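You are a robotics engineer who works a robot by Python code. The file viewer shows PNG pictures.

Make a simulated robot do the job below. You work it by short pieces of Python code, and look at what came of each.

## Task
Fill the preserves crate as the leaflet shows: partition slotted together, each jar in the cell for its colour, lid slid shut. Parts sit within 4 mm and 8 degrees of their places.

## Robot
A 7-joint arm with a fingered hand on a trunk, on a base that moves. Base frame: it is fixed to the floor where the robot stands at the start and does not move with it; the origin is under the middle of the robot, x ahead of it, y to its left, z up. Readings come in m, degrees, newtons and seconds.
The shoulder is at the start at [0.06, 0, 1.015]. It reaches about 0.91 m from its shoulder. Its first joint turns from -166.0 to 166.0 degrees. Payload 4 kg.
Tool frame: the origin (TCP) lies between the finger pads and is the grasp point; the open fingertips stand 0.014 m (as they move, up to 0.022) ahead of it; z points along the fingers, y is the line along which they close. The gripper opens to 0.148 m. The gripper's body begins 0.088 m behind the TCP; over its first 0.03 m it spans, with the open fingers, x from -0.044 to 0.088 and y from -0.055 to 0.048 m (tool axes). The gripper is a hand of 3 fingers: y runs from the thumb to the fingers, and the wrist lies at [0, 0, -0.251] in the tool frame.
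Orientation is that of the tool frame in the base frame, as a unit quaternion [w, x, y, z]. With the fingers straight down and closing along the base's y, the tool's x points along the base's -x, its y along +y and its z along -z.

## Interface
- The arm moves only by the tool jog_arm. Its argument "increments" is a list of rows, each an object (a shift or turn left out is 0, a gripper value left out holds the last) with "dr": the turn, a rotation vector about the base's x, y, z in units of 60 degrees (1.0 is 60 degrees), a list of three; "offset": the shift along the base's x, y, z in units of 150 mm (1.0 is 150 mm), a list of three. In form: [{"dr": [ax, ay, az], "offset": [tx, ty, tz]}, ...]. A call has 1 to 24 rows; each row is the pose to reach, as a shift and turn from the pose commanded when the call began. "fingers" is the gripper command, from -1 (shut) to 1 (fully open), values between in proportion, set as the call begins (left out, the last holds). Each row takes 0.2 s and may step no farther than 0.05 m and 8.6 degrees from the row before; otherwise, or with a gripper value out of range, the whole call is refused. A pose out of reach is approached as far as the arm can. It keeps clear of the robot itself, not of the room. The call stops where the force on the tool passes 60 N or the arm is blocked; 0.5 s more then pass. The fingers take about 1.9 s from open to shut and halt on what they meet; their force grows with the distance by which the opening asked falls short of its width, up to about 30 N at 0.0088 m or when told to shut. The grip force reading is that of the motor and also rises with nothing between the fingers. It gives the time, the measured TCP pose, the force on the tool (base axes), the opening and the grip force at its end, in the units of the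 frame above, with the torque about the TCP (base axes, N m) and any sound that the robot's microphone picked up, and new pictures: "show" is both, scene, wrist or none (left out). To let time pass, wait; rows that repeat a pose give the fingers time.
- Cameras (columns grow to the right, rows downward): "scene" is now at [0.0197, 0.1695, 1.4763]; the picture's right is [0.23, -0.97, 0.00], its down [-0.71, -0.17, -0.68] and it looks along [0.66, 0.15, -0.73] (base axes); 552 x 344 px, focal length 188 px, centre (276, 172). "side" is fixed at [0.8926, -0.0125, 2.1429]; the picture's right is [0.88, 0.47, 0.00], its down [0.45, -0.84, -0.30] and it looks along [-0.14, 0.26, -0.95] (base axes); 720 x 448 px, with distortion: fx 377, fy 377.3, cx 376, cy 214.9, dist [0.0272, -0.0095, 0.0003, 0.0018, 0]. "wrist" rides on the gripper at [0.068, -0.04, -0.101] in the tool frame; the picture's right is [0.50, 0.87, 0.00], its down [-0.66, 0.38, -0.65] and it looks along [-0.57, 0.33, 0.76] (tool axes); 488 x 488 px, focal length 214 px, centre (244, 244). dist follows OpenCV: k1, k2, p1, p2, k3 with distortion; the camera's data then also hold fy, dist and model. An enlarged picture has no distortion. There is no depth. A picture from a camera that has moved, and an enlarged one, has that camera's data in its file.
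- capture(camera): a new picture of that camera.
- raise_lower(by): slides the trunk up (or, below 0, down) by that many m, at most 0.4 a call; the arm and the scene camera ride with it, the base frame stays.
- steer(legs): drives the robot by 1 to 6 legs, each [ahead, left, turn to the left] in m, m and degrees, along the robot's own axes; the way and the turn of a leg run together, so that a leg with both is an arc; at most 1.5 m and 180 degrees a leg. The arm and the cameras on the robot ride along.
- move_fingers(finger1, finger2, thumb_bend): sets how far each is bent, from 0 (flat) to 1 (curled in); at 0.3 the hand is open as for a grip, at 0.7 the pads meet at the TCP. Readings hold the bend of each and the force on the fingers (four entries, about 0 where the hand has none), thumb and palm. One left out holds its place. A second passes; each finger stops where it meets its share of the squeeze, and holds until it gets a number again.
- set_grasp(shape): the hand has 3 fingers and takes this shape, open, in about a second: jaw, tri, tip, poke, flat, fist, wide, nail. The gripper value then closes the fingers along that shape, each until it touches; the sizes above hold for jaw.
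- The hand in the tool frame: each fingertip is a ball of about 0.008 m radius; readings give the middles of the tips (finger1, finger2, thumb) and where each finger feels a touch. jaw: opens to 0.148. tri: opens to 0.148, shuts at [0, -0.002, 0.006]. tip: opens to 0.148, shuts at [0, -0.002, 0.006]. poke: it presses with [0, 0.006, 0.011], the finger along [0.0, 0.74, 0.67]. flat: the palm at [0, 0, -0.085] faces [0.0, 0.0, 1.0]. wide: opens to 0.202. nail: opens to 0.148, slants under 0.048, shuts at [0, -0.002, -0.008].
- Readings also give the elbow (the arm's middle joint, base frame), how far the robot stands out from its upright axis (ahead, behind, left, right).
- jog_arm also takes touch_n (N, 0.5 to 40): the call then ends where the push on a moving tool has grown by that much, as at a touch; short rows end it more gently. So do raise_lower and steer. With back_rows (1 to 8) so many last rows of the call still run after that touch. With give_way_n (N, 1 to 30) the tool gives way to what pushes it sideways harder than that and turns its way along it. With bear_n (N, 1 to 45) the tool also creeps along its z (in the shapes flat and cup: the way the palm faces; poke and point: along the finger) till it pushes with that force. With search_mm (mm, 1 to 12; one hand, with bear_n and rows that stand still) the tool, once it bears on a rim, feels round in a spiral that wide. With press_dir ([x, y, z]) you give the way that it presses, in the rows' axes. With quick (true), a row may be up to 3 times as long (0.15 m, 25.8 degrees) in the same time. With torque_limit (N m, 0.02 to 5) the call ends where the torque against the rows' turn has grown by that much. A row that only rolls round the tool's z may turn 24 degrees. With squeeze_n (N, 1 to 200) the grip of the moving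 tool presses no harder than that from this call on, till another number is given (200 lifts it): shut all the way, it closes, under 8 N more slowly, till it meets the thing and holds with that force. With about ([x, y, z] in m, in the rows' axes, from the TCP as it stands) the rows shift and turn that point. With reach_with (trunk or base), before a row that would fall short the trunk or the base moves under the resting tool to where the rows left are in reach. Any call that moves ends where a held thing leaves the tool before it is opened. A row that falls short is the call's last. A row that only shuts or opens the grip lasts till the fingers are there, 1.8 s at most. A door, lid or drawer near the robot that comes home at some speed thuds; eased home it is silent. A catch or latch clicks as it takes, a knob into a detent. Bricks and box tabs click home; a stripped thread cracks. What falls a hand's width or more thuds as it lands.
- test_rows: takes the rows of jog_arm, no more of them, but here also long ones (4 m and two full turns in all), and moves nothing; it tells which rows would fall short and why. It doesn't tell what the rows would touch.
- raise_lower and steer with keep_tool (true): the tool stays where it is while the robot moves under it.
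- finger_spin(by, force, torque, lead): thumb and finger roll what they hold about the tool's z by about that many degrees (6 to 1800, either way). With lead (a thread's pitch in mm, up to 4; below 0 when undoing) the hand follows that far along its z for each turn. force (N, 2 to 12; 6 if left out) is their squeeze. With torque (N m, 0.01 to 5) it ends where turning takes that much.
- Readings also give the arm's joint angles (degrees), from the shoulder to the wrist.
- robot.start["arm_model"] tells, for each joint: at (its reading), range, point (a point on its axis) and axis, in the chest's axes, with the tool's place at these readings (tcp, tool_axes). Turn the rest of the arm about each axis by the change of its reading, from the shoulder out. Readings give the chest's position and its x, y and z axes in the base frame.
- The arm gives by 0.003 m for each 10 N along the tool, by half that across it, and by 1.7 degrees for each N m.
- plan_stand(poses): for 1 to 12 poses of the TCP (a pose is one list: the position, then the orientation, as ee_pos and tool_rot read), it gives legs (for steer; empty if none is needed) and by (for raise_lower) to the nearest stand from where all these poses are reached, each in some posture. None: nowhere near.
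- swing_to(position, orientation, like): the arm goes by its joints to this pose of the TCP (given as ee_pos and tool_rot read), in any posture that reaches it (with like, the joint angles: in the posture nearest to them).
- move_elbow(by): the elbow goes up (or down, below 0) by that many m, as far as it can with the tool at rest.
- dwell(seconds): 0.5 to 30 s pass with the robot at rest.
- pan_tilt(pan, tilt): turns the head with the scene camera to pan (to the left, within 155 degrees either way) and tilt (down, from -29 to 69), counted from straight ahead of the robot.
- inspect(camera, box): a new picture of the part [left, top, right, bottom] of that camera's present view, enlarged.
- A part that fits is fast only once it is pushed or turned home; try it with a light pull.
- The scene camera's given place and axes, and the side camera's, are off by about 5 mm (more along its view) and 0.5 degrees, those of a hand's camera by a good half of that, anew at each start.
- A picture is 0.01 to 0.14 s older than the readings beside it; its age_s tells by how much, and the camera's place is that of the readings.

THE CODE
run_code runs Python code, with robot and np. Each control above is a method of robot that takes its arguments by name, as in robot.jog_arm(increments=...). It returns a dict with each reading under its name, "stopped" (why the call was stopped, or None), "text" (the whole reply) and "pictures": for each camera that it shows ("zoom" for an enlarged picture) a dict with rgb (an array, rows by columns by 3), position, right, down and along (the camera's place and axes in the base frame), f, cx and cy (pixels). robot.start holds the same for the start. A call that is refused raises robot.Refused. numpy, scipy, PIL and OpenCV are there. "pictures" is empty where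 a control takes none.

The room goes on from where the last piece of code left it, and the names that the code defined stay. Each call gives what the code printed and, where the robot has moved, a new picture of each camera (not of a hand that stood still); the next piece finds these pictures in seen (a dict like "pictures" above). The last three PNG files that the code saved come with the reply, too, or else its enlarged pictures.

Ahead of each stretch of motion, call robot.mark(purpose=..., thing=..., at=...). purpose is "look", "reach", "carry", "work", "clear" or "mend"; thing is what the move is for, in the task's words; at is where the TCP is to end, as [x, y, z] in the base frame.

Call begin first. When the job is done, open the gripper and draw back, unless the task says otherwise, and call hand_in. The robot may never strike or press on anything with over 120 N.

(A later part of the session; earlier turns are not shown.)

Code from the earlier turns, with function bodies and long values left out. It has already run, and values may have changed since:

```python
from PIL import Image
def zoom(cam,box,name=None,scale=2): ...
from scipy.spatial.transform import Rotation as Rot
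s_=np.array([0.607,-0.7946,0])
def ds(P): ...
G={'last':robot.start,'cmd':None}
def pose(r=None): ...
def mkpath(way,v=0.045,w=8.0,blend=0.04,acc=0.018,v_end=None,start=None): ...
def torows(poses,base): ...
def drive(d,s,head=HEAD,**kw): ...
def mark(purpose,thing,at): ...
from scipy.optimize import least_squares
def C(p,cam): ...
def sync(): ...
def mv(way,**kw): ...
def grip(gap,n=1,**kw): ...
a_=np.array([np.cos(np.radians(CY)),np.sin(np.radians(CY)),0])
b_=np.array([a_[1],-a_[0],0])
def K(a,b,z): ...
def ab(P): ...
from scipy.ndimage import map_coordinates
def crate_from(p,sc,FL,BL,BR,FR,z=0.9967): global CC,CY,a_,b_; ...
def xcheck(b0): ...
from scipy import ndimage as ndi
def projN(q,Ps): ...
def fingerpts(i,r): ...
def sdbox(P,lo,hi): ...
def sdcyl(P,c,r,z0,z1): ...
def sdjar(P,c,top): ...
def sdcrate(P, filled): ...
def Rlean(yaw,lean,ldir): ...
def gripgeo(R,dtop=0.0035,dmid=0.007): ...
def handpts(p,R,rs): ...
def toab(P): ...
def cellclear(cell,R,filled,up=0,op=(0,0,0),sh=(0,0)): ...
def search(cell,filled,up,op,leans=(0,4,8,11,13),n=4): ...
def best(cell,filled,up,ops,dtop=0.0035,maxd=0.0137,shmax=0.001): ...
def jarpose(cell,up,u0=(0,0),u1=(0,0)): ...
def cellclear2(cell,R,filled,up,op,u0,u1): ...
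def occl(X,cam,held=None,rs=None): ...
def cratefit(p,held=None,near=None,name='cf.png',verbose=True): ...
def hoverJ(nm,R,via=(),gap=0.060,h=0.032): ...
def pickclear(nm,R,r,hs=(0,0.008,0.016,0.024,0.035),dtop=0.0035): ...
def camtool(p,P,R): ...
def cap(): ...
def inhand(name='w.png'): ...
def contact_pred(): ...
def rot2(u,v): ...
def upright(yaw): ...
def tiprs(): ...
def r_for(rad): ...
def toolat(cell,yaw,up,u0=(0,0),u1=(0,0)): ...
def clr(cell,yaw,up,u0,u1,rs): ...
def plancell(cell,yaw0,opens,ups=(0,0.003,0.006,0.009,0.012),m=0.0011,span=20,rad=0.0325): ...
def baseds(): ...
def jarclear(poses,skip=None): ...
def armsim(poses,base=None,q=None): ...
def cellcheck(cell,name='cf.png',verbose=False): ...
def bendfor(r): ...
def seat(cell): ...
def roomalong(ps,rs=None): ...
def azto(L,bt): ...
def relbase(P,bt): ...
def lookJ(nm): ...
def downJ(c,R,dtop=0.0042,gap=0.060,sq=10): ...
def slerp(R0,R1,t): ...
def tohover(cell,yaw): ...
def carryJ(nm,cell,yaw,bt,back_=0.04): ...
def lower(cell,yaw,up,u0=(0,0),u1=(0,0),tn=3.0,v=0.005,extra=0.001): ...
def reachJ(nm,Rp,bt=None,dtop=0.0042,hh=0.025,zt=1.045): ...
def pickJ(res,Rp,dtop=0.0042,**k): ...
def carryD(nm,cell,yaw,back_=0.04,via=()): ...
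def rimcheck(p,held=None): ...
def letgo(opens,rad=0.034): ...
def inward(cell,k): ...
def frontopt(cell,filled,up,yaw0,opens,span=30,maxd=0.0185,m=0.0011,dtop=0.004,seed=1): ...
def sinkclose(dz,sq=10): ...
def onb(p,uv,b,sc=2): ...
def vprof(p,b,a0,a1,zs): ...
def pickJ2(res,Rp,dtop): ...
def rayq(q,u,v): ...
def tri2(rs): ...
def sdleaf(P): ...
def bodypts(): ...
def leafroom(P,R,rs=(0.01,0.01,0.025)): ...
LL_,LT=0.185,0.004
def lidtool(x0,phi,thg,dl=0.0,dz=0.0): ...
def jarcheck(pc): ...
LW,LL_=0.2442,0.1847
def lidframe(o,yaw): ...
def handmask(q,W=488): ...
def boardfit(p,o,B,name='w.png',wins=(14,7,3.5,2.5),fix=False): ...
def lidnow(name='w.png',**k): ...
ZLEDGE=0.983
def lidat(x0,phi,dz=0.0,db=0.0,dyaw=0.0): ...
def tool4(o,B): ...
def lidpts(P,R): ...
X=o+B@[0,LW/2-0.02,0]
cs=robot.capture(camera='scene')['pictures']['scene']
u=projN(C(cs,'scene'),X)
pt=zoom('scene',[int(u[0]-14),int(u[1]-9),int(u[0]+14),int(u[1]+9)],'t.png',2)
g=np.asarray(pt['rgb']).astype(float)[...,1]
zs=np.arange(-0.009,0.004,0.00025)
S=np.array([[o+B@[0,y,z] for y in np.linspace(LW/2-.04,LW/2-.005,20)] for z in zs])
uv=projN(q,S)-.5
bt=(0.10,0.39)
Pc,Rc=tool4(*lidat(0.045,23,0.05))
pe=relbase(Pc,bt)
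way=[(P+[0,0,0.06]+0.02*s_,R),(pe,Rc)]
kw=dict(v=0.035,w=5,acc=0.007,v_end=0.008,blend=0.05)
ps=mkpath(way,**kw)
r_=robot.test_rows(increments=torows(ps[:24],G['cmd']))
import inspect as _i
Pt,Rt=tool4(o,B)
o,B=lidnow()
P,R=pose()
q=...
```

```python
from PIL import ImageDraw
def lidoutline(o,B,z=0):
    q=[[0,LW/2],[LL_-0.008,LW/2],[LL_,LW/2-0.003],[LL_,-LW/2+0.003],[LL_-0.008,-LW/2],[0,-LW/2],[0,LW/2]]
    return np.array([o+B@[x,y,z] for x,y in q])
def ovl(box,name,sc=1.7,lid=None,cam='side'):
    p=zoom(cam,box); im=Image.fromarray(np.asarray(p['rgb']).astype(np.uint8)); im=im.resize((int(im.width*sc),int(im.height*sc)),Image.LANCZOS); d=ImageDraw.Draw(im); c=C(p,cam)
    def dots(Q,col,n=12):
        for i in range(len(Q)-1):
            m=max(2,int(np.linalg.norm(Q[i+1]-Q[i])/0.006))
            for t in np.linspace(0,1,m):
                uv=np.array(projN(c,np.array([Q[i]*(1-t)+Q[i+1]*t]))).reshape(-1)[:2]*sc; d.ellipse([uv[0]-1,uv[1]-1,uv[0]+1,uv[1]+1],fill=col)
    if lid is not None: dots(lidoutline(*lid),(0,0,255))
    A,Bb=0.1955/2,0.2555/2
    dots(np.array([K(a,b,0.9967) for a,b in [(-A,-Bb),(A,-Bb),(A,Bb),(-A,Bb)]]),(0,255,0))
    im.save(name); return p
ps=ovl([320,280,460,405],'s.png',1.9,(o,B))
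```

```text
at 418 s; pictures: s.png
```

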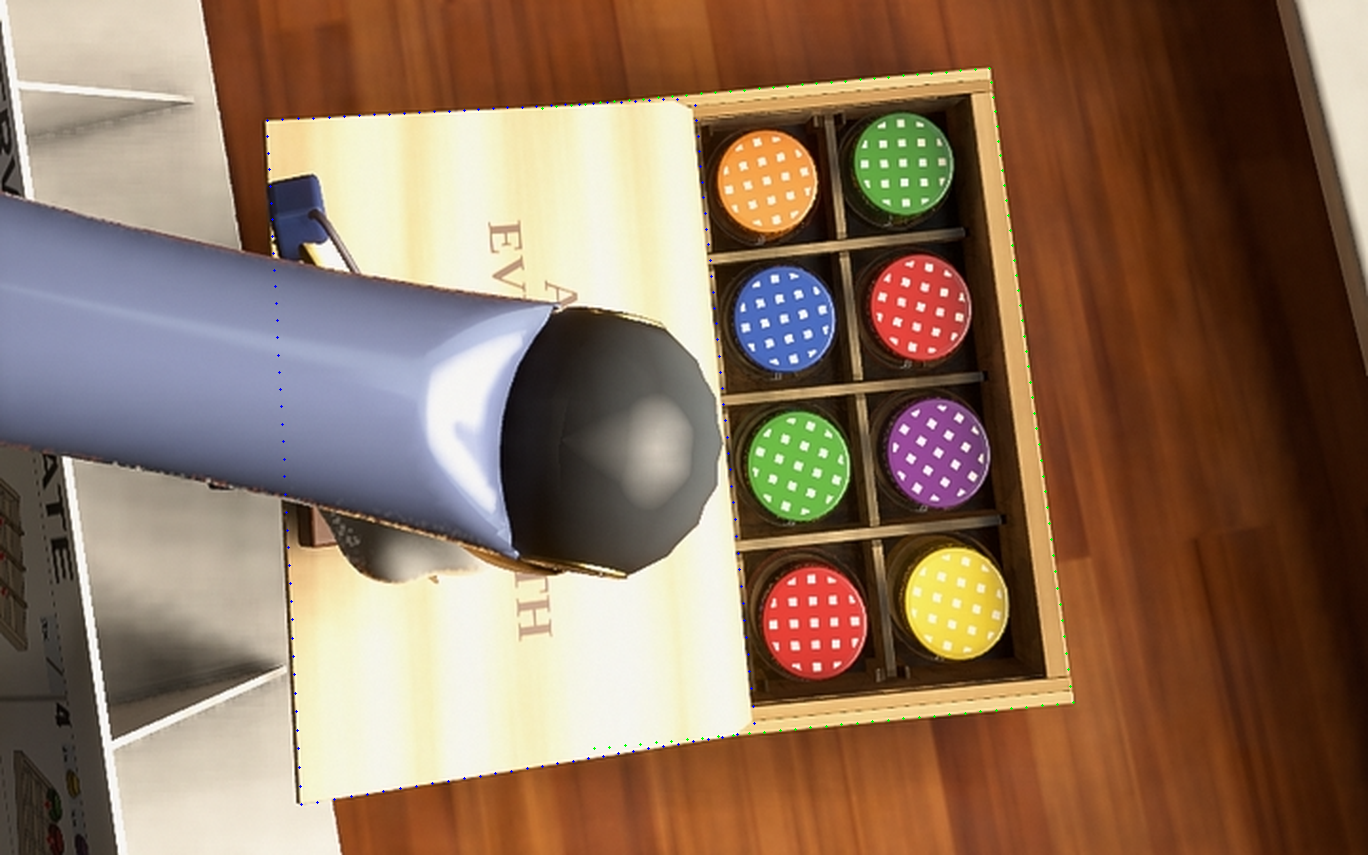

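```python
P,R=pose()
def room(x0,phi,dz=0,db=0):
    Pt,Rt=tool4(*lidat(x0,phi,dz,db)); lr=leafroom(Pt,Rt,(0.009,0.009,0.02)); 
    return Pt,Rt,{k:round(float(v)*1000,1) for k,v in lr.items()},round(float(sdleaf(lidpts(Pt,Rt)).min())*1000,1)
for x0,phi,dz in [(0.045,23,.05),(0.02,24,.035),(0,25,.022),(-.009,26,.016),(-.009,28,.016),(-.009,23,.016),(-.009,25,0.004),(-.009,25,0),(-.009,28,0),(-.009,30,0),(0,25,0),(.006,21,0),(.011,14,0),(.017,9.5,0),(.022,6.5,0),(.03,4.5,0),(.05,1.5,0),(.09,.4,0)]:
    Pt,Rt,lr,ll=room(x0,phi,dz); print(x0,phi,dz,np.round(ds(Pt),4),lr,'lid',ll)
```

```text
0.045 23 0.05 [0.5986 0.5622 1.1143] {'body': 82.5, 'cam': 90.0, 'flange': 135.1, 'fingers': 44.8, 'wrist': 205.5} lid 71.6
0.02 24 0.035 [0.5751 0.5603 1.1019] {'body': 57.6, 'cam': 65.3, 'flange': 111.0, 'fingers': 22.0, 'wrist': 181.9} lid 57.3
0 25 0.022 [0.5567 0.5589 1.0914] {'body': 38.1, 'cam': 46.0, 'flange': 92.1, 'fingers': 9.1, 'wrist': 163.0} lid 46.4
-0.009 26 0.016 [0.5492 0.5583 1.0879] {'body': 31.5, 'cam': 39.5, 'flange': 85.8, 'fingers': 5.1, 'wrist': 156.8} lid 41.4
-0.009 28 0.016 [0.5524 0.5585 1.0929] {'body': 39.9, 'cam': 48.1, 'flange': 94.3, 'fingers': 6.8, 'wrist': 165.3} lid 41.2
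-0.009 23 0.016 [0.5448 0.5579 1.0803] {'body': 19.1, 'cam': 26.7, 'flange': 73.0, 'fingers': 3.1, 'wrist': 144.1} lid 42.2
-0.009 25 0.004 [0.5477 0.5582 1.0734] {'body': 21.8, 'cam': 29.1, 'flange': 73.3, 'fingers': 10.4, 'wrist': 143.9} lid 47.6
-0.009 25 0 [0.5477 0.5582 1.0694] {'body': 21.2, 'cam': 27.9, 'flange': 70.7, 'fingers': 12.4, 'wrist': 141.2} lid 49.6
-0.009 28 0 [0.5524 0.5585 1.0769] {'body': 32.2, 'cam': 39.9, 'flange': 83.9, 'fingers': 14.8, 'wrist': 154.4} lid 49.2
-0.009 30 0 [0.5557 0.5588 1.0818] {'body': 40.2, 'cam': 48.3, 'flange': 92.7, 'fingers': 16.7, 'wrist': 163.3} lid 49.2
0 25 0 [0.5567 0.5589 1.0694] {'body': 30.1, 'cam': 36.6, 'flange': 78.0, 'fingers': 20.1, 'wrist': 147.7} lid 57.4
0.006 21 0 [0.557  0.5589 1.0591] {'body': 25.5, 'cam': 29.7, 'flange': 65.2, 'fingers': 22.2, 'wrist': 133.7} lid 63.8
0.011 14 0 [0.5538 0.5586 1.0401] {'body': 16.0, 'cam': 20.1, 'flange': 38.6, 'fingers': 19.1, 'wrist': 104.5} lid 72.6
0.017 9.5 0 [0.5558 0.5588 1.0275] {'body': 11.0, 'cam': 17.4, 'flange': 26.3, 'fingers': 21.5, 'wrist': 87.0} lid 82.0
0.022 6.5 0 [0.5587 0.559  1.0189] {'body': 9.2, 'cam': 19.5, 'flange': 22.7, 'fingers': 24.8, 'wrist': 75.5} lid 89.7
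0.03 4.5 0 [0.5656 0.5596 1.0131] {'body': 14.4, 'cam': 25.3, 'flange': 25.1, 'fingers': 31.4, 'wrist': 70.3} lid 99.2
0.05 1.5 0 [0.5842 0.561  1.0043] {'body': 29.7, 'cam': 41.6, 'flange': 35.7, 'fingers': 48.7, 'wrist': 67.2} lid 120.6
0.09 0.4 0 [0.6236 0.5642 1.0011] {'body': 63.7, 'cam': 75.8, 'flange': 72.0, 'fingers': 83.3, 'wrist': 89.9} lid 156.6
at 418 s; pictures: none, as the robot has not moved
```

```python
W=[(0.018,26,0.032),(-0.005,29,0.0165)]
for w in W: print(w,room(*w)[2:])
way=[tool4(*lidat(*w)) for w in W]
sync(); rows=mkpath(way,v=0.016,w=3,blend=0.012,acc=0.008,v_end=0.004)
print(len(rows),[round(min(leafroom(p,Rr,(0.009,0.009,0.02)).values())*1000,1) for p,Rr in rows])
armsim(rows); print('arm-leaf',G['leaf'])
mark('carry','lid',way[-1][0])
r=mv(way,v=0.016,w=3,blend=0.012,acc=0.008,v_end=0.004,touch_n=5)
o,B=lidnow()
def corners(o,B):
    for nm,q in dict(LL=[LL_,LW/2,-LT],LR=[LL_,-LW/2,-LT],FL=[0,LW/2,-LT],FR=[0,-LW/2,-LT]).items(): 
        x=ab(o+B@q); print('  ',nm,'x0 %.1f b %.1f dz %.1f'%((x[0]+0.084)*1000,x[1]*1000,(x[2]-ZLEDGE)*1000))
corners(o,B); print(leafroom(*pose(),(0.009,0.009,0.02)))
ps=ovl([320,280,460,405],'s.png',1.9,(o,B))
```

```text
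(0.018, 26, 0.032) ({'body': 62.6, 'cam': 70.5, 'flange': 116.2, 'fingers': 24.9, 'wrist': 187.1}, 56.7)
(-0.005, 29, 0.0165) ({'body': 47.5, 'cam': 55.8, 'flange': 101.8, 'fingers': 11.3, 'wrist': 172.7}, 44.4)
6 [np.float64(43.0), np.float64(33.1), np.float64(23.6), np.float64(17.1), np.float64(13.1), np.float64(11.3)]
arm axis to leaflet edge 0.201, stretch 0.594, err 0.0 q [ 14.  37.  -7.  75.  -4.  96. -16.]
arm-leaf 0.20055006567762756
t 420.6 stop None | p [ 0.7825 -0.1057  1.0952] ds [0.5576 0.559  1.0952] yaw 32.99 zax [-0.3966 -0.2636 -0.8793] | F [-0.2, 0.0, -1.1] T [-0.01, 0.05, -0.01] gap 0.0221 grip 27.7 
   q [14.4, 37.0, -7.3, 74.7, -3.8, 95.8, -16.2] elbow ds [0.3872 0.4528 1.4011] base [0.3157, -0.2504, 37.6] chestz 1.1526
  edges {'left': (3, 0.0), 'right': (38, 0.02), 'lead': (5, 0.01), 'front': (37, 0.04)}
  lid moved in hand [1.6 0.2 1. ] turned (roll,droop,yaw) [-0.9  0.2 -0.2]
  tips in lid frame [[24.4, 5.9, 12.0], [23.9, -4.3, 13.1], [-1.5, 0.8, 9.8]] | lid pitch down 29.0 roll -0.8 heading 32.5 | hand lean on lid -0.6 ff [0.1, 0.0, 0.0, 0.1, 24.7, 0.0]
   LL x0 -6.1 b -122.6 dz 13.0
   LR x0 -5.6 b 121.6 dz 16.6
   FL x0 -167.5 b -123.6 dz 102.6
   FR x0 -167.0 b 120.6 dz 106.2
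{'body': np.float64(0.04648784072128937), 'cam': np.float64(0.0550780338362707), 'flange': np.float64(0.10085593221969728), 'fingers': np.float64(0.011024218203226936), 'wrist': np.float64(0.17181744854825343)}
at 421 s; pictures: scene, wrist, side, w.png, s.png
```

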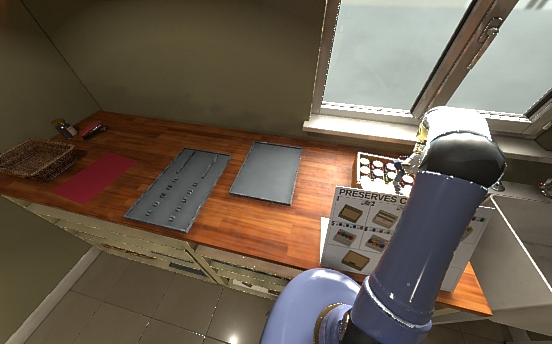

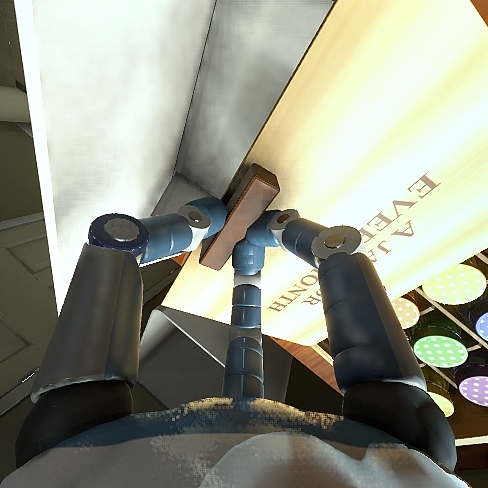

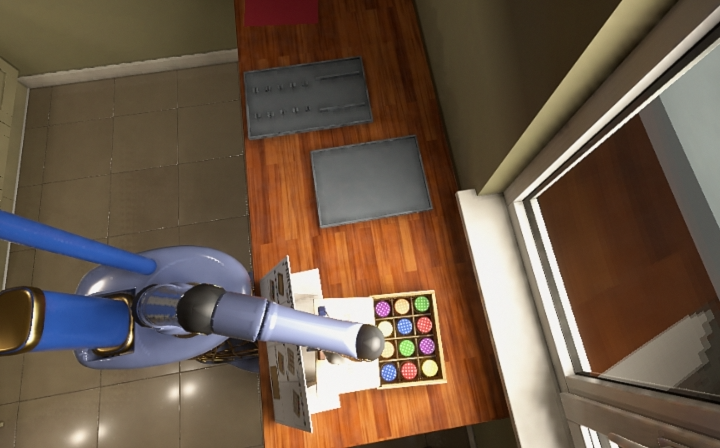

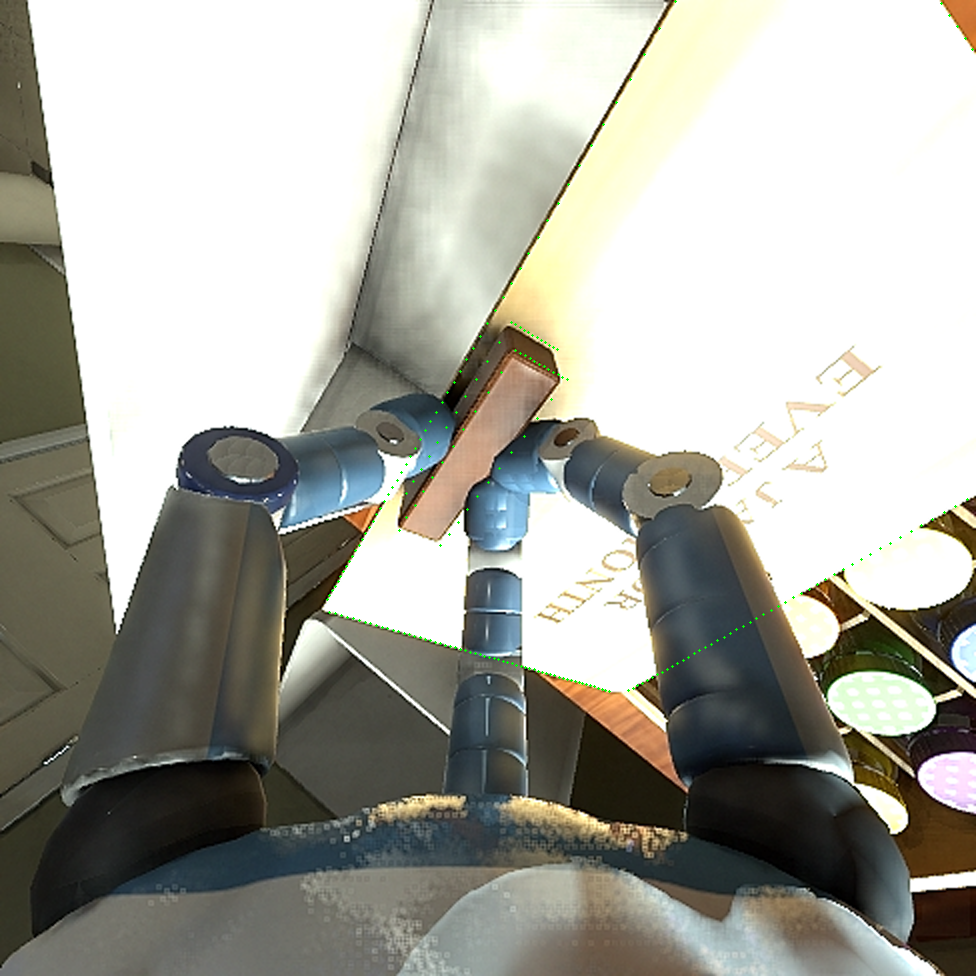

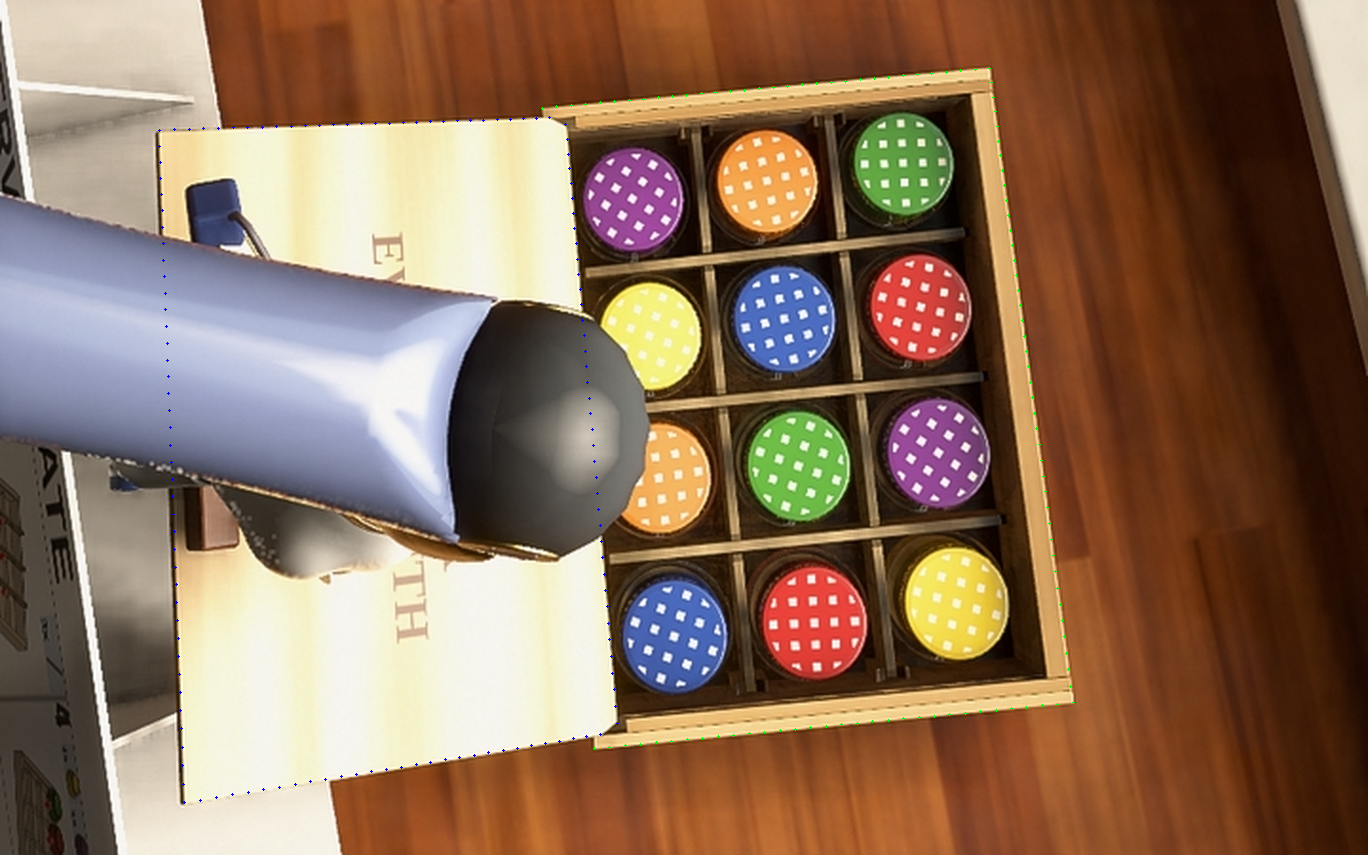

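```python
def two(name='z.png',boxes=([364,286,388,306],[370,377,394,397]),lid=None,sc=None):
    ims=[]
    for bx in boxes:
        p=zoom('side',bx); im=Image.fromarray(np.asarray(p['rgb']).astype(np.uint8)); k=720/im.width; im=im.resize((720,int(im.height*k)),Image.BICUBIC); d=ImageDraw.Draw(im); c=C(p,'side')
        if lid is not None:
            for u in projN(c,lidoutline(*lid))*k: d.ellipse([u[0]-2,u[1]-2,u[0]+2,u[1]+2],fill=(0,0,255))
        for a,b,z in [(-.09775,-.12775,.9967),(-.09775,-.1227,.9967),(-.084,-.1227,.9967),(-.09775,.12775,.9967),(-.09775,.1227,.9967),(-.084,.1227,.9967)]:
            u=projN(c,K(a,b,z))*k; d.ellipse([u[0]-2,u[1]-2,u[0]+2,u[1]+2],fill=(0,255,0))
        ims.append(im)
    out=Image.new('RGB',(1440,max(i.height for i in ims))); [out.paste(i,(720*j,0)) for j,i in enumerate(ims)]; out.save(name)
two(lid=(o,B))
print(seen['side']['position'], ab(C(seen['side'],'side')['position']))
```

```text
[ 0.8926 -0.0125  2.1429] [-0.0877 -0.019   2.1467]
at 421 s; pictures: z.png
```

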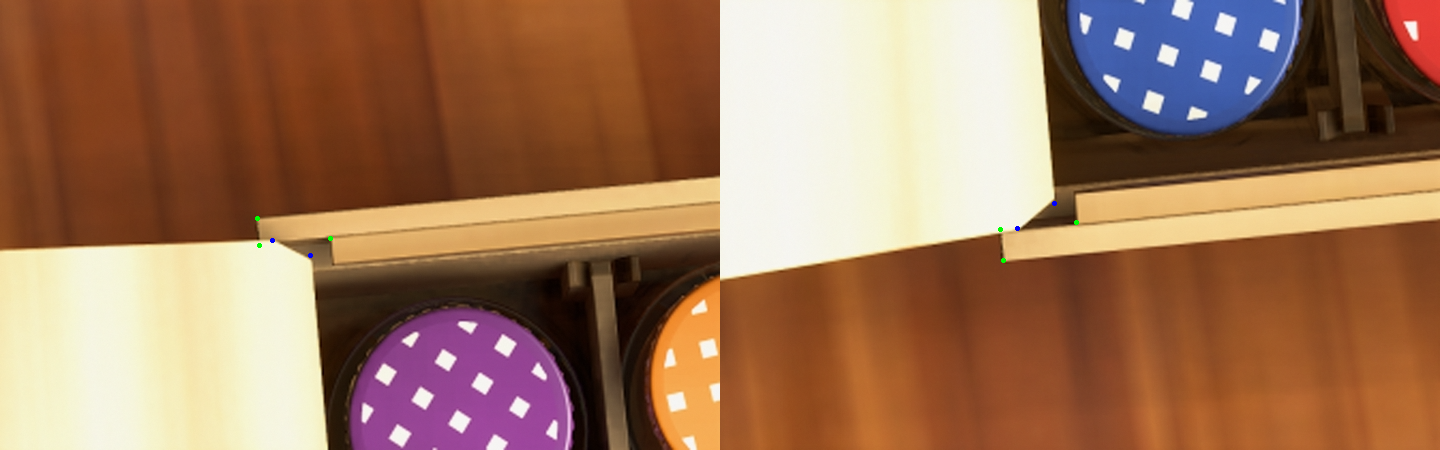

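```python
P,R=pose()
# blend the last in-hand fits, keeping the leading edge's middle where the side camera sees it
lead=G['lo']+G['lB']@[LL_,0,-LT]
G['lB']=G['lB']@Rot.from_rotvec(np.radians([0.4,0,0])).as_matrix(); G['lo']=lead-G['lB']@[LL_,0,-LT]
corners(P+R@G['lo'],R@G['lB'])
W=[(-0.0075,28.5,0.011),(-0.0075,27,-0.002)]
for w in W: print(w,room(*w)[2:])
way=[tool4(*lidat(*w)) for w in W]
mark('carry','lid',way[-1][0])
r=mv(way,v=0.005,w=1.5,blend=0.004,acc=0.004,v_end=0.003,touch_n=3)
o,B=lidnow(name=None); corners(o,B); print(leafroom(*pose(),(0.009,0.009,0.02)))
two(lid=(o,B))
```

```text
LL x0 -5.7 b -122.6 dz 13.7
   LR x0 -6.0 b 121.6 dz 15.8
   FL x0 -167.1 b -123.6 dz 103.4
   FR x0 -167.4 b 120.6 dz 105.5
(-0.0075, 28.5, 0.011) ({'body': 40.3, 'cam': 49.2, 'flange': 94.5, 'fingers': 10.5, 'wrist': 165.4}, 45.0)
(-0.0075, 27, -0.002) ({'body': 29.2, 'cam': 36.8, 'flange': 79.8, 'fingers': 15.6, 'wrist': 150.1}, 51.6)
t 422.3 stop None | p [ 0.7812 -0.1104  1.0741] ds [0.5537 0.5619 1.0741] yaw 33.14 zax [-0.3729 -0.2475 -0.8943] | F [0.5, -0.2, -1.2] T [0.02, 0.01, 0.03] gap 0.0221 grip 27.7 
   q [14.9, 35.9, -7.2, 79.9, -3.4, 89.8, -16.4] elbow ds [0.3794 0.4564 1.4051] base [0.3157, -0.2504, 37.6] chestz 1.1526
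  edges {'left': (2, 0.0), 'right': (38, 0.04), 'lead': (10, 0.01), 'front': (38, 0.04)}
  lid moved in hand [0.1 0.1 0.3] turned (roll,droop,yaw) [-0.2 -0.6  0.3]
  tips in lid frame [[24.5, 5.8, 12.0], [23.9, -4.4, 13.1], [-1.5, 0.7, 10.0]] | lid pitch down 26.6 roll -0.5 heading 33.0 | hand lean on lid -0.0 ff [0.1, 0.0, 0.0, 0.0, 24.8, 0.1]
   LL x0 -6.2 b -120.7 dz -1.4
   LR x0 -4.8 b 123.4 dz 0.6
   FL x0 -171.4 b -120.4 dz 81.3
   FR x0 -169.9 b 123.8 dz 83.3
{'body': np.float64(0.03102680364149818), 'cam': np.float64(0.038489707944746016), 'flange': np.float64(0.0816553353171701), 'fingers': np.float64(0.0165172565123696), 'wrist': np.float64(0.1519148488043378)}
at 422 s; pictures: scene, wrist, side, z.png
```

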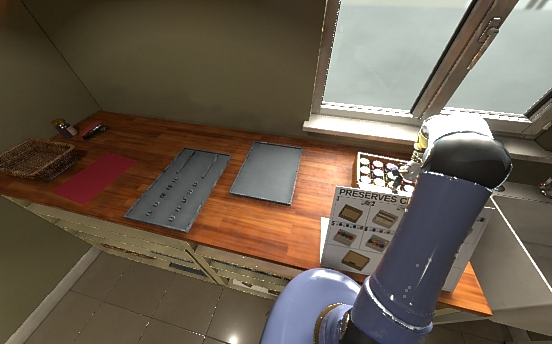

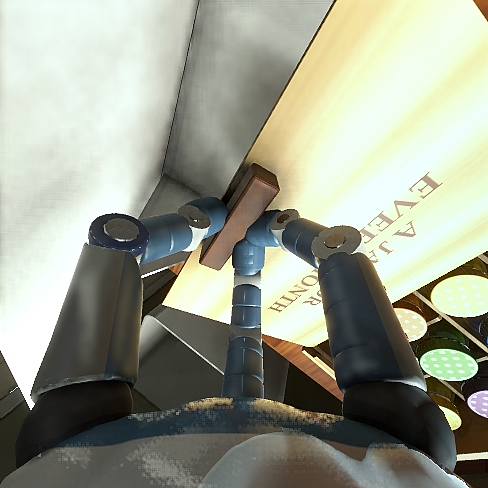

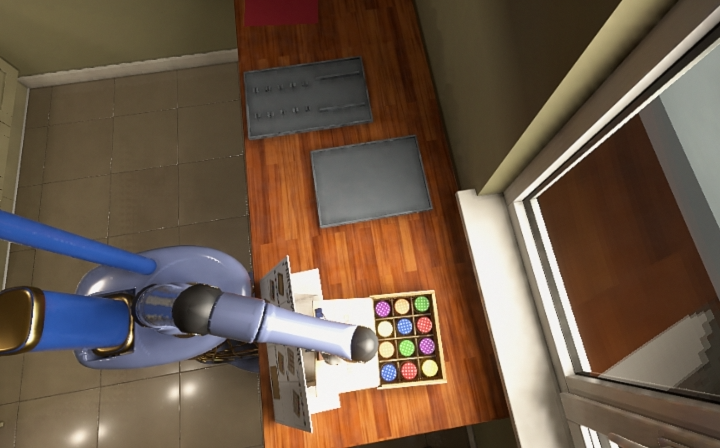

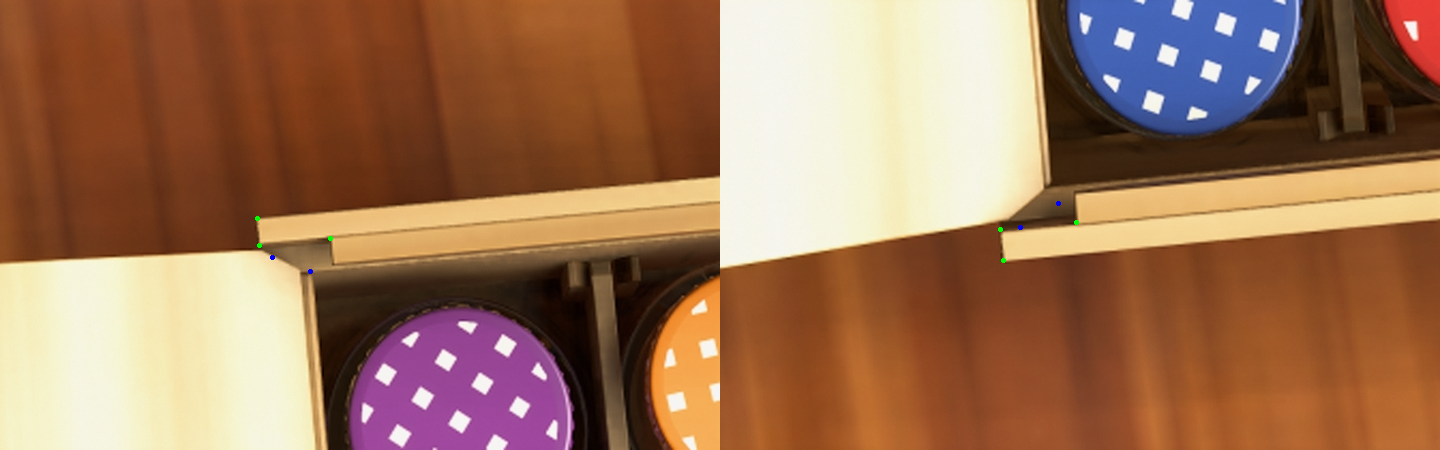

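```python
P,R=pose()
o,B=lidat(-0.0073,26.7,0,-0.0002,0); G['lo'],G['lB']=R.T@(o-P),R.T@B
W=[(0,25.5,0),(0.006,21,0),(0.0115,14,0),(0.0175,9.5,0),(0.023,6.5,0),(0.031,4.3,0)]
for w in W: print(w,room(*w)[2:])
way=[tool4(*lidat(*w)) for w in W]
sync(); rows=mkpath(way,v=0.0048,w=1.6,blend=0.002,acc=0.003,v_end=0.003); print(len(rows))
armsim(rows); print('arm-leaf',G['leaf'])
mark('work','lid',way[-1][0])
r=mv(way,v=0.0048,w=1.6,blend=0.002,acc=0.003,v_end=0.003,touch_n=7)
o,B=lidnow(name=None); corners(o,B); print(leafroom(*pose(),(0.009,0.009,0.02)))
two(boxes=([366,286,402,308],[372,375,408,397]),lid=(o,B))
```

```text
(0, 25.5, 0) ({'body': 33.9, 'cam': 40.8, 'flange': 82.3, 'fingers': 21.8, 'wrist': 152.0}, 57.3)
(0.006, 21, 0) ({'body': 27.2, 'cam': 31.7, 'flange': 67.4, 'fingers': 23.6, 'wrist': 135.8}, 63.8)
(0.0115, 14, 0) ({'body': 18.4, 'cam': 22.5, 'flange': 41.4, 'fingers': 20.8, 'wrist': 107.0}, 73.0)
(0.0175, 9.5, 0) ({'body': 13.3, 'cam': 19.0, 'flange': 29.1, 'fingers': 23.0, 'wrist': 89.5}, 82.4)
(0.023, 6.5, 0) ({'body': 11.4, 'cam': 21.4, 'flange': 25.7, 'fingers': 26.7, 'wrist': 78.4}, 90.6)
(0.031, 4.3, 0) ({'body': 16.3, 'cam': 27.1, 'flange': 27.4, 'fingers': 33.1, 'wrist': 72.3}, 100.3)
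16
arm axis to leaflet edge 0.120, stretch 0.554, err 0.0 q [ 17.  27.  -6. 102.   1.  55. -19.]
arm-leaf 0.11992190651910083
t 425.9 stop None | p [ 0.7924 -0.1028  1.0131] ds [0.5672 0.5627 1.0131] yaw 33.22 zax [-0.0649 -0.0444 -0.9969] | F [-5.4, -1.9, -0.5] T [-0.03, 0.04, -0.02] gap 0.0218 grip 28.2 
   q [17.5, 26.8, -5.8, 102.2, 1.4, 55.3, -19.1] elbow ds [0.3367 0.4506 1.4383] base [0.3157, -0.2504, 37.6] chestz 1.1543
  edges {'left': (3, 0.25), 'right': (39, 0.28), 'lead': (11, 0.5), 'front': (36, 0.03)}
  lid moved in hand [8.3 2.8 8.6] turned (roll,droop,yaw) [-6.9 -4.5 -1.4]
  tips in lid frame [[24.1, -5.7, 18.8], [24.2, -16.2, 17.9], [-0.7, -11.8, 16.6]] | lid pitch down 0.0 roll -6.8 heading 31.8 | hand lean on lid 4.5 ff [0.1, 0.0, 0.0, 0.0, 29.2, 0.1]
   LL x0 35.3 b -126.3 dz -9.8
   LR x0 31.0 b 116.2 dz 18.9
   FL x0 -149.4 b -129.6 dz -9.7
   FR x0 -153.7 b 112.9 dz 19.0
{'body': np.float64(0.016685102311878003), 'cam': np.float64(0.02703453725960364), 'flange': np.float64(0.027632664715400657), 'fingers': np.float64(0.03318664130951787), 'wrist': np.float64(0.07224128972760849)}
at 426 s; pictures: scene, wrist, side, z.png
```

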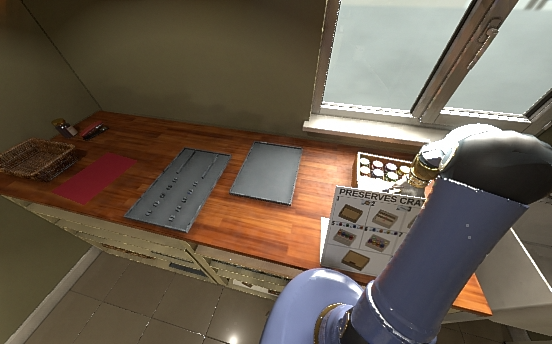

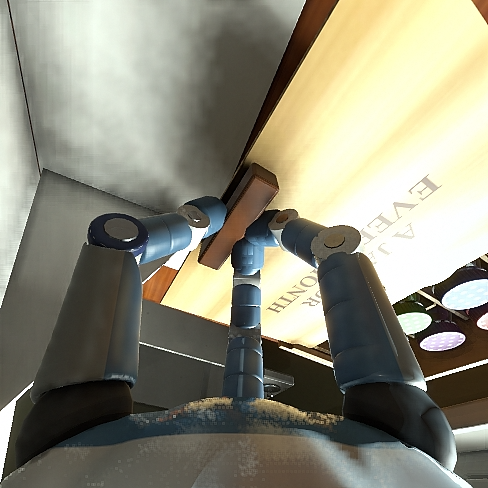

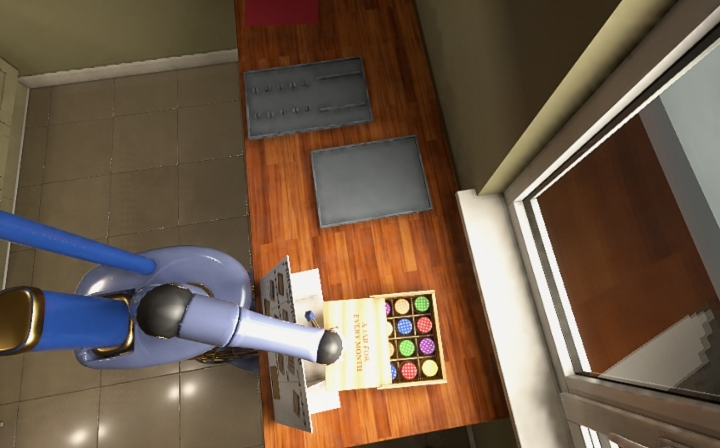

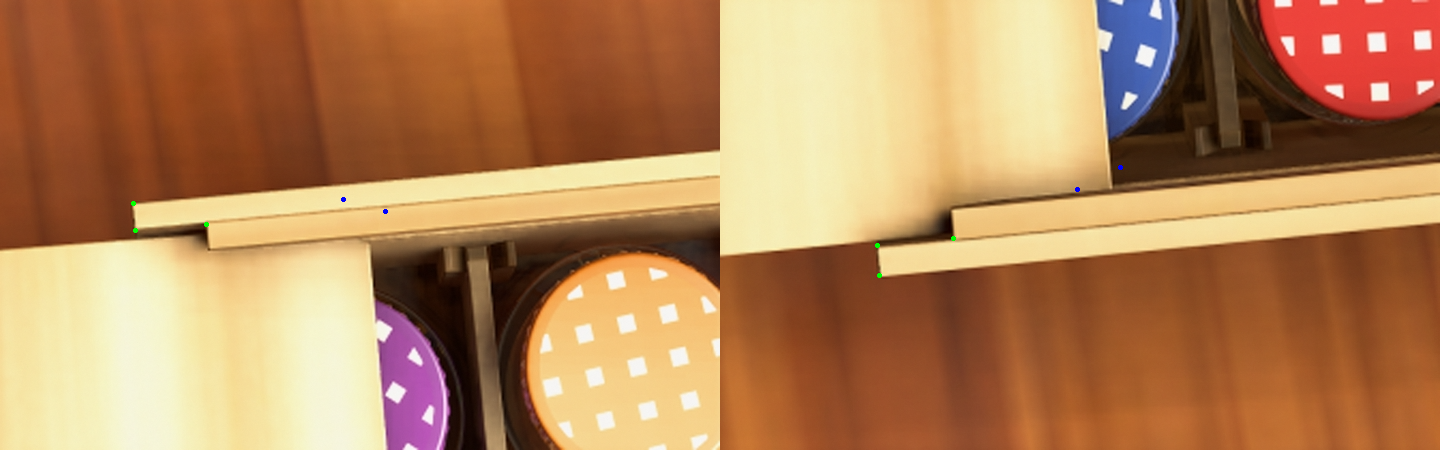

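```python
def lidside(name='s.png',zlead=ZLEDGE+LT,x0g=0.03,phi=4.3):
    p=zoom('side',[320,280,460,405]); c=C(p,'side'); img=ndi.gaussian_filter(np.asarray(p['rgb']).astype(float),(0.6,0.6,0))
    o,B=lidat(x0g,phi); out={}
    def edge(A,Bb,nv,win=0.006,n=40):
        res=[]
        for l in np.linspace(A,Bb,n):
            t=np.arange(-win,win,0.0001); X=o+(l+t[:,None]*np.array(nv))@B.T; S=projN(c,X)-.5
            g=map_coordinates(img[...,1],[S[:,1],S[:,0]],order=1,mode='nearest'); dg=-ndi.gaussian_filter1d(g,3,order=1); j=np.argmax(dg)
            if dg[j]>1.0 and 0<j<len(t)-1: res.append(ab(X[j]))
        return np.array(res)
    L=edge((LL_,-.11,0),(LL_,.11,0),(1,0,0))
    def rob(x,y):
        s=least_squares(lambda k:k[0]+k[1]*x-y,[np.median(y),0],loss='cauchy',f_scale=0.0003); return s.x
    k=rob(L[:,1],L[:,0]); print('lead n',len(L),'x0 %.1f yaw(left+) %.2f'%((k[0]+0.084-LT*np.sin(np.radians(phi)))*1000,np.degrees(k[1])))
    xe=LL_-x0g-0.02
    if xe>0.02:
        for nm,sg in (('left',1),('right',-1)):
            E=edge((0.003,sg*LW/2,0),(xe,sg*LW/2,0),(0,sg,0),0.004)
            if len(E)>3: k2=rob(E[:,0]+0.0978,E[:,1]); print(nm,'n',len(E),'b at crate front %.1f yaw %.2f'%(k2[0]*1000,-np.degrees(k2[1])))
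    return p,k
ps,k=lidside()
ovl([320,280,460,405],'s.png',1.9,lidat(0.029,4.3))
print(G['last']['force'] if 'force' in G['last'] else [x for x in G['last'].keys()])
```

```text
lead n 35 x0 30.4 yaw(left+) -0.35
left n 40 b at crate front -121.5 yaw -0.33
right n 34 b at crate front 122.9 yaw -0.46
[-5.4, -1.9, -0.5]
at 426 s; pictures: s.png
```

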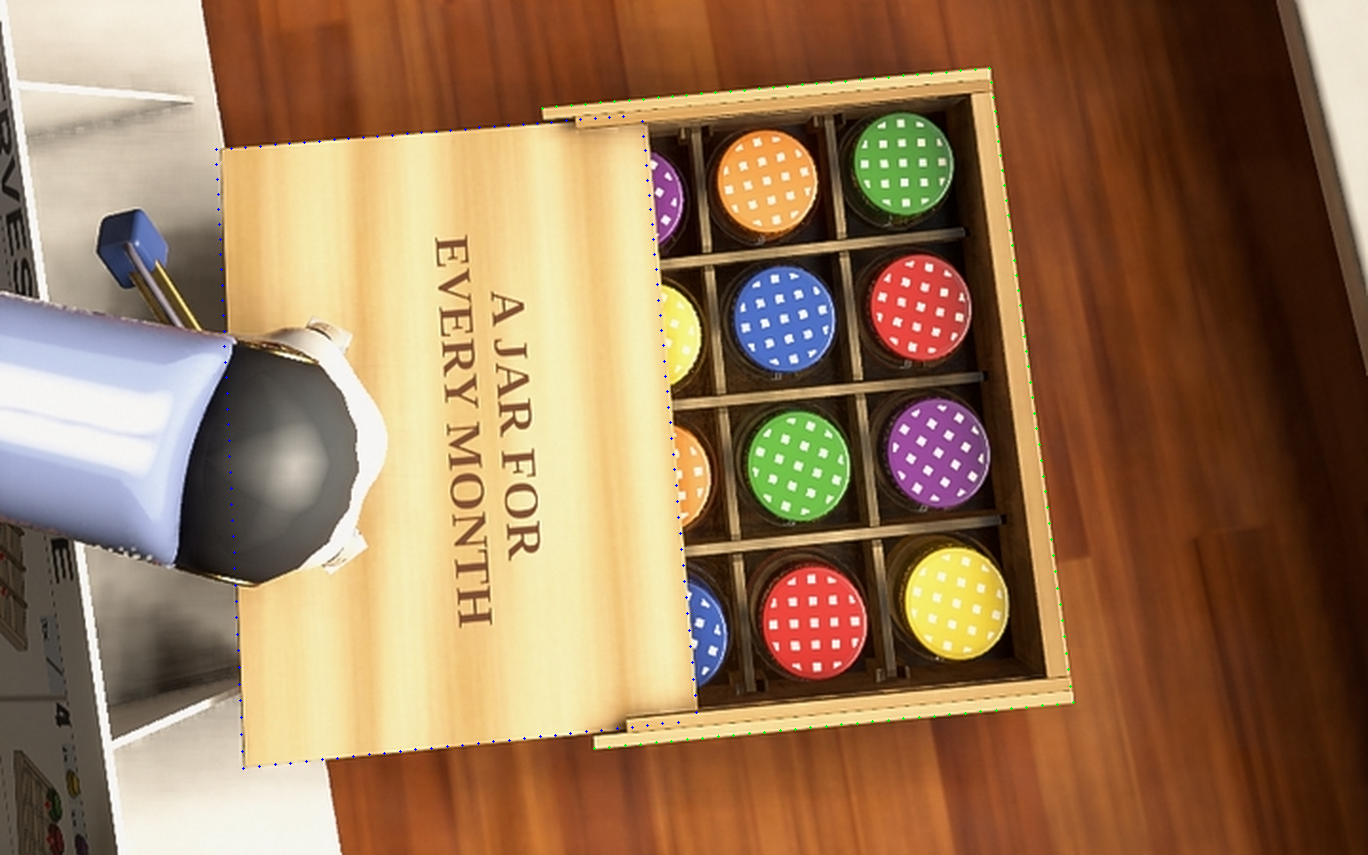

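```python
P,R=pose()
o,B=lidat(0.0304,4.4,0,0.0010,-0.37); G['lo'],G['lB']=R.T@(o-P),R.T@B
W=[(0.037,2.6,0,0.0003,-0.1),(0.05,1.2,0),(0.08,0.4,0)]
for w in W: print(w,room(*w[:3])[2:])
way=[tool4(*lidat(*w)) for w in W]
sync(); rows=mkpath(way,v=0.005,w=1.6,blend=0.002,acc=0.003,v_end=0.003); print(len(rows))
armsim(rows); print('arm-leaf',G['leaf'])
mark('work','lid',tool4(*lidat(0.1722,0))[0])
r=mv(way,v=0.005,w=1.6,blend=0.002,acc=0.003,v_end=0.003,touch_n=7)
F=np.array(r['force']); print('F along a,b,z',F@a_,F@b_,F[2],r['finger forces'])
ps,k=lidside(x0g=0.079,phi=0.4)
ovl([320,280,460,405],'s.png',1.9,lidat(0.079,0.4))
```

```text
(0.037, 2.6, 0, 0.0003, -0.1) ({'body': 21.3, 'cam': 31.6, 'flange': 28.8, 'fingers': 38.8, 'wrist': 67.2}, 107.8)
(0.05, 1.2, 0) ({'body': 31.6, 'cam': 42.4, 'flange': 37.4, 'fingers': 50.0, 'wrist': 68.2}, 121.0)
(0.08, 0.4, 0) ({'body': 57.1, 'cam': 68.1, 'flange': 64.7, 'fingers': 76.0, 'wrist': 85.2}, 148.0)
11
arm axis to leaflet edge 0.115, stretch 0.498, err 0.0 q [ 17.  32.  -5.  96.   3.  53. -19.]
arm-leaf 0.1149898940777117
t 428.6 stop None | p [ 0.8323 -0.0778  1.0014] ds [0.6141 0.567  1.0014] yaw 33.64 zax [ 0.0043 -0.0046 -1.    ] | F [-0.1, 0.5, -1.0] T [-0.04, 0.03, 0.01] gap 0.0218 grip 27.7 
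   q [17.5, 31.6, -4.8, 96.1, 2.9, 52.2, -19.3] elbow ds [0.359  0.4579 1.4183] base [0.3157, -0.2504, 37.6] chestz 1.1543
F along a,b,z 0.18726863745282718 -0.4742683390513872 -1.0 [0.0, 0.1, 0.0, 0.0, 26.0, 0.0]
lead n 40 x0 81.9 yaw(left+) 0.49
left n 40 b at crate front -122.1 yaw 0.53
right n 39 b at crate front 122.1 yaw 0.42
at 429 s; pictures: scene, wrist, side, s.png
```

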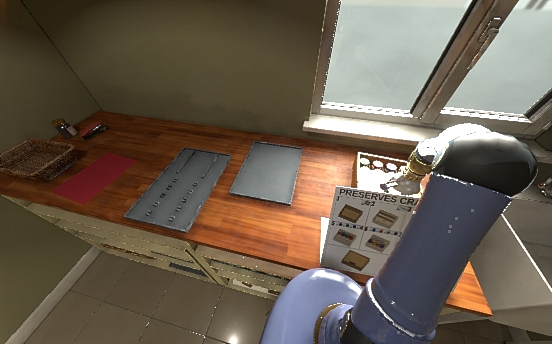

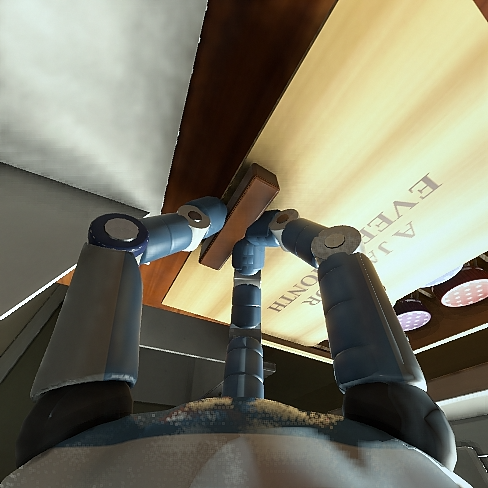

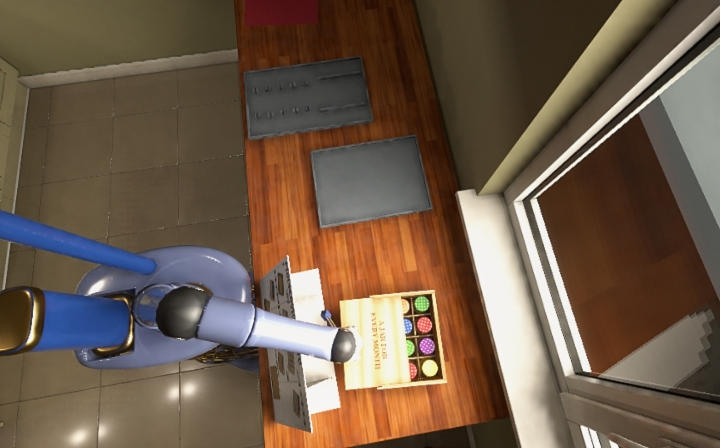

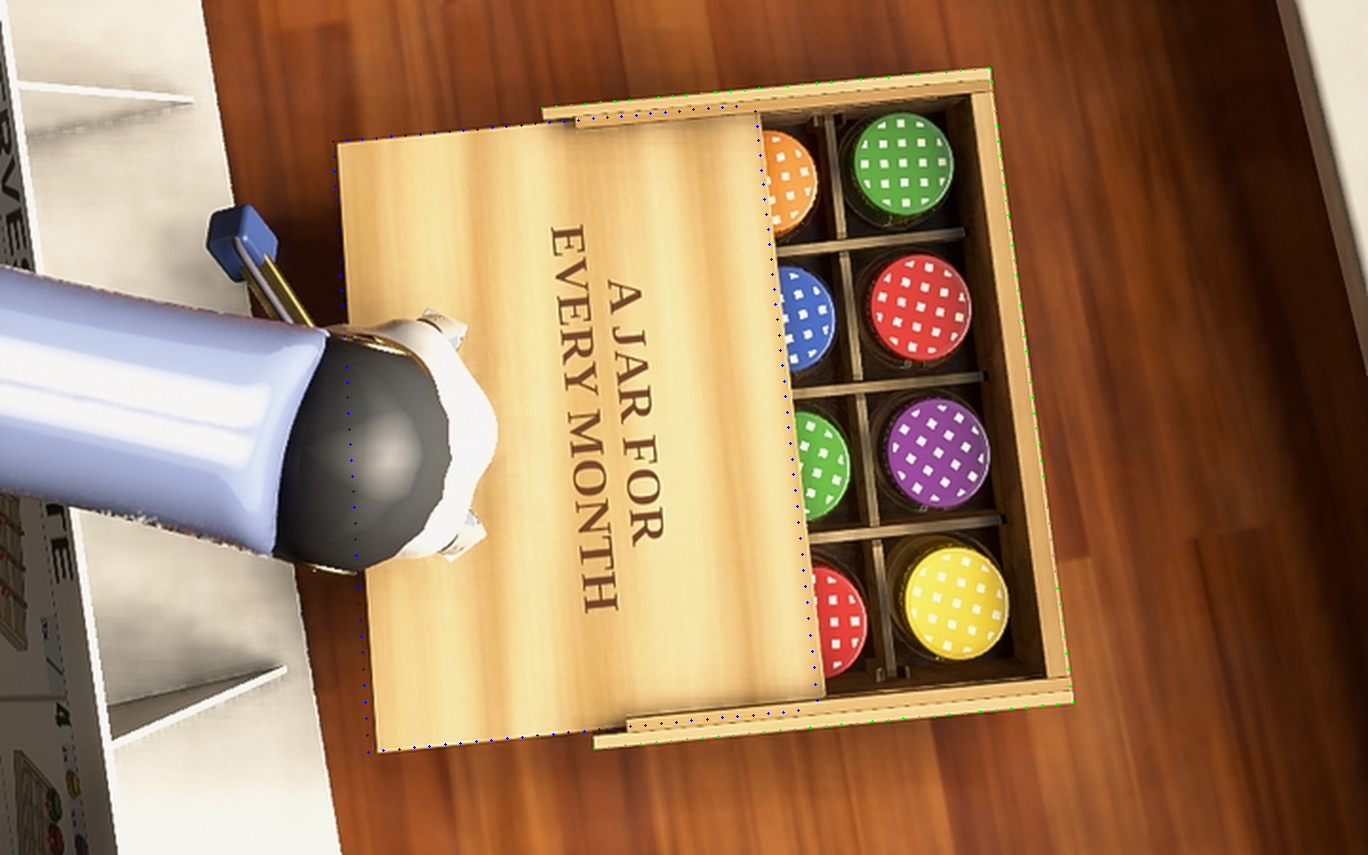

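```python
P,R=pose()
o,B=lidat(0.0819,0.2,0,-0.0006,0.45); G['lo'],G['lB']=R.T@(o-P),R.T@B
W=[(0.10,0.1,0,0,0.05),(0.1765,0,0)]
way=[tool4(*lidat(*w)) for w in W]
sync(); rows=mkpath(way,v=0.005,w=1.6,blend=0.002,acc=0.003,v_end=0.0015); print(len(rows))
armsim(rows); print('arm-leaf',G['leaf'])
mark('work','lid',tool4(*lidat(0.1722,0))[0])
r=mv(way,v=0.005,w=1.6,blend=0.002,acc=0.003,v_end=0.0015,touch_n=7)
F=np.array(r['force']); print('F along a,b,z',F@a_,F@b_,F[2],r['finger forces']); print(r['text'][:600])
P,R=pose(); corners(P+R@G['lo'],R@G['lB'])
ovl([340,280,460,405],'s.png',1.9,lidat(0.1722,0))
two(boxes=([420,280,448,302],[428,370,456,392]),lid=lidat(0.1722,0))
```

```text
21
arm axis to leaflet edge 0.131, stretch 0.583, err 0.0 q [ 16.  46.  -4.  70.   3.  64. -16.]
arm-leaf 0.13084316529585058
t 433.5 stop stopped in row 21: the force on the tool changed by as much as was asked; the commanded pose now lies on the row's line, as far along as the tool got | p [ 0.9089 -0.027   1.002 ] ds [0.7058 0.5732 1.002 ] yaw 33.13 zax [ 0.0016 -0.0054 -1.    ] | F [-2.4, -2.0, 0.1] T [-0.02, 0.03, -0.03] gap 0.0218 grip 28.5 
   q [15.9, 46.0, -4.4, 70.2, 3.2, 63.9, -15.7] elbow ds [0.4186 0.4678 1.3594] base [0.3157, -0.2504, 37.6] chestz 1.1543
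F along a,b,z -3.1011532274465026 0.37795325094267773 0.1 [0.0, 0.1, 0.0, 0.0, 27.7, 0.1]
time: 433.5
ee_pos: [0.9089, -0.027, 1.002]
tool_rot: [0.002, 0.476, 0.879, -0.002]
force: [-2.4, -2.0, 0.1]
wrist_torque: [-0.02, 0.03, -0.03]
finger_gap: 0.0218
grip_force: 28.5
shape: jaw
bend: [0.71, 0.72, 0.63]
finger forces: [0.0, 0.1, 0.0, 0.0, 27.7, 0.1]
fingertips: [[0.0039, 0.0075, 0.0022], [-0.0049, 0.0063, 0.0006], [0.0002, -0.0169, 0.0038]]
touch: [-, -, [-0.0002, -0.0137, 0.0043]]
joint angles: [15.9, 46.0, -4.4, 70.2, 3.2, 63.9, -15.7]
elbow: [0.6167, -0.1176, 1.3594]
joints allow a turn about the tool's z of: [210.0, -180.0]
trunk travel left (down, up): [-0.588, 0.002]
robot x
   LL x0 173.9 b -122.3 dz 0.2
   LR x0 173.6 b 121.9 dz 0.0
   FL x0 -10.8 b -122.5 dz 1.4
   FR x0 -11.1 b 121.7 dz 1.2
at 433 s; pictures: scene, wrist, side, s.png, z.png
```

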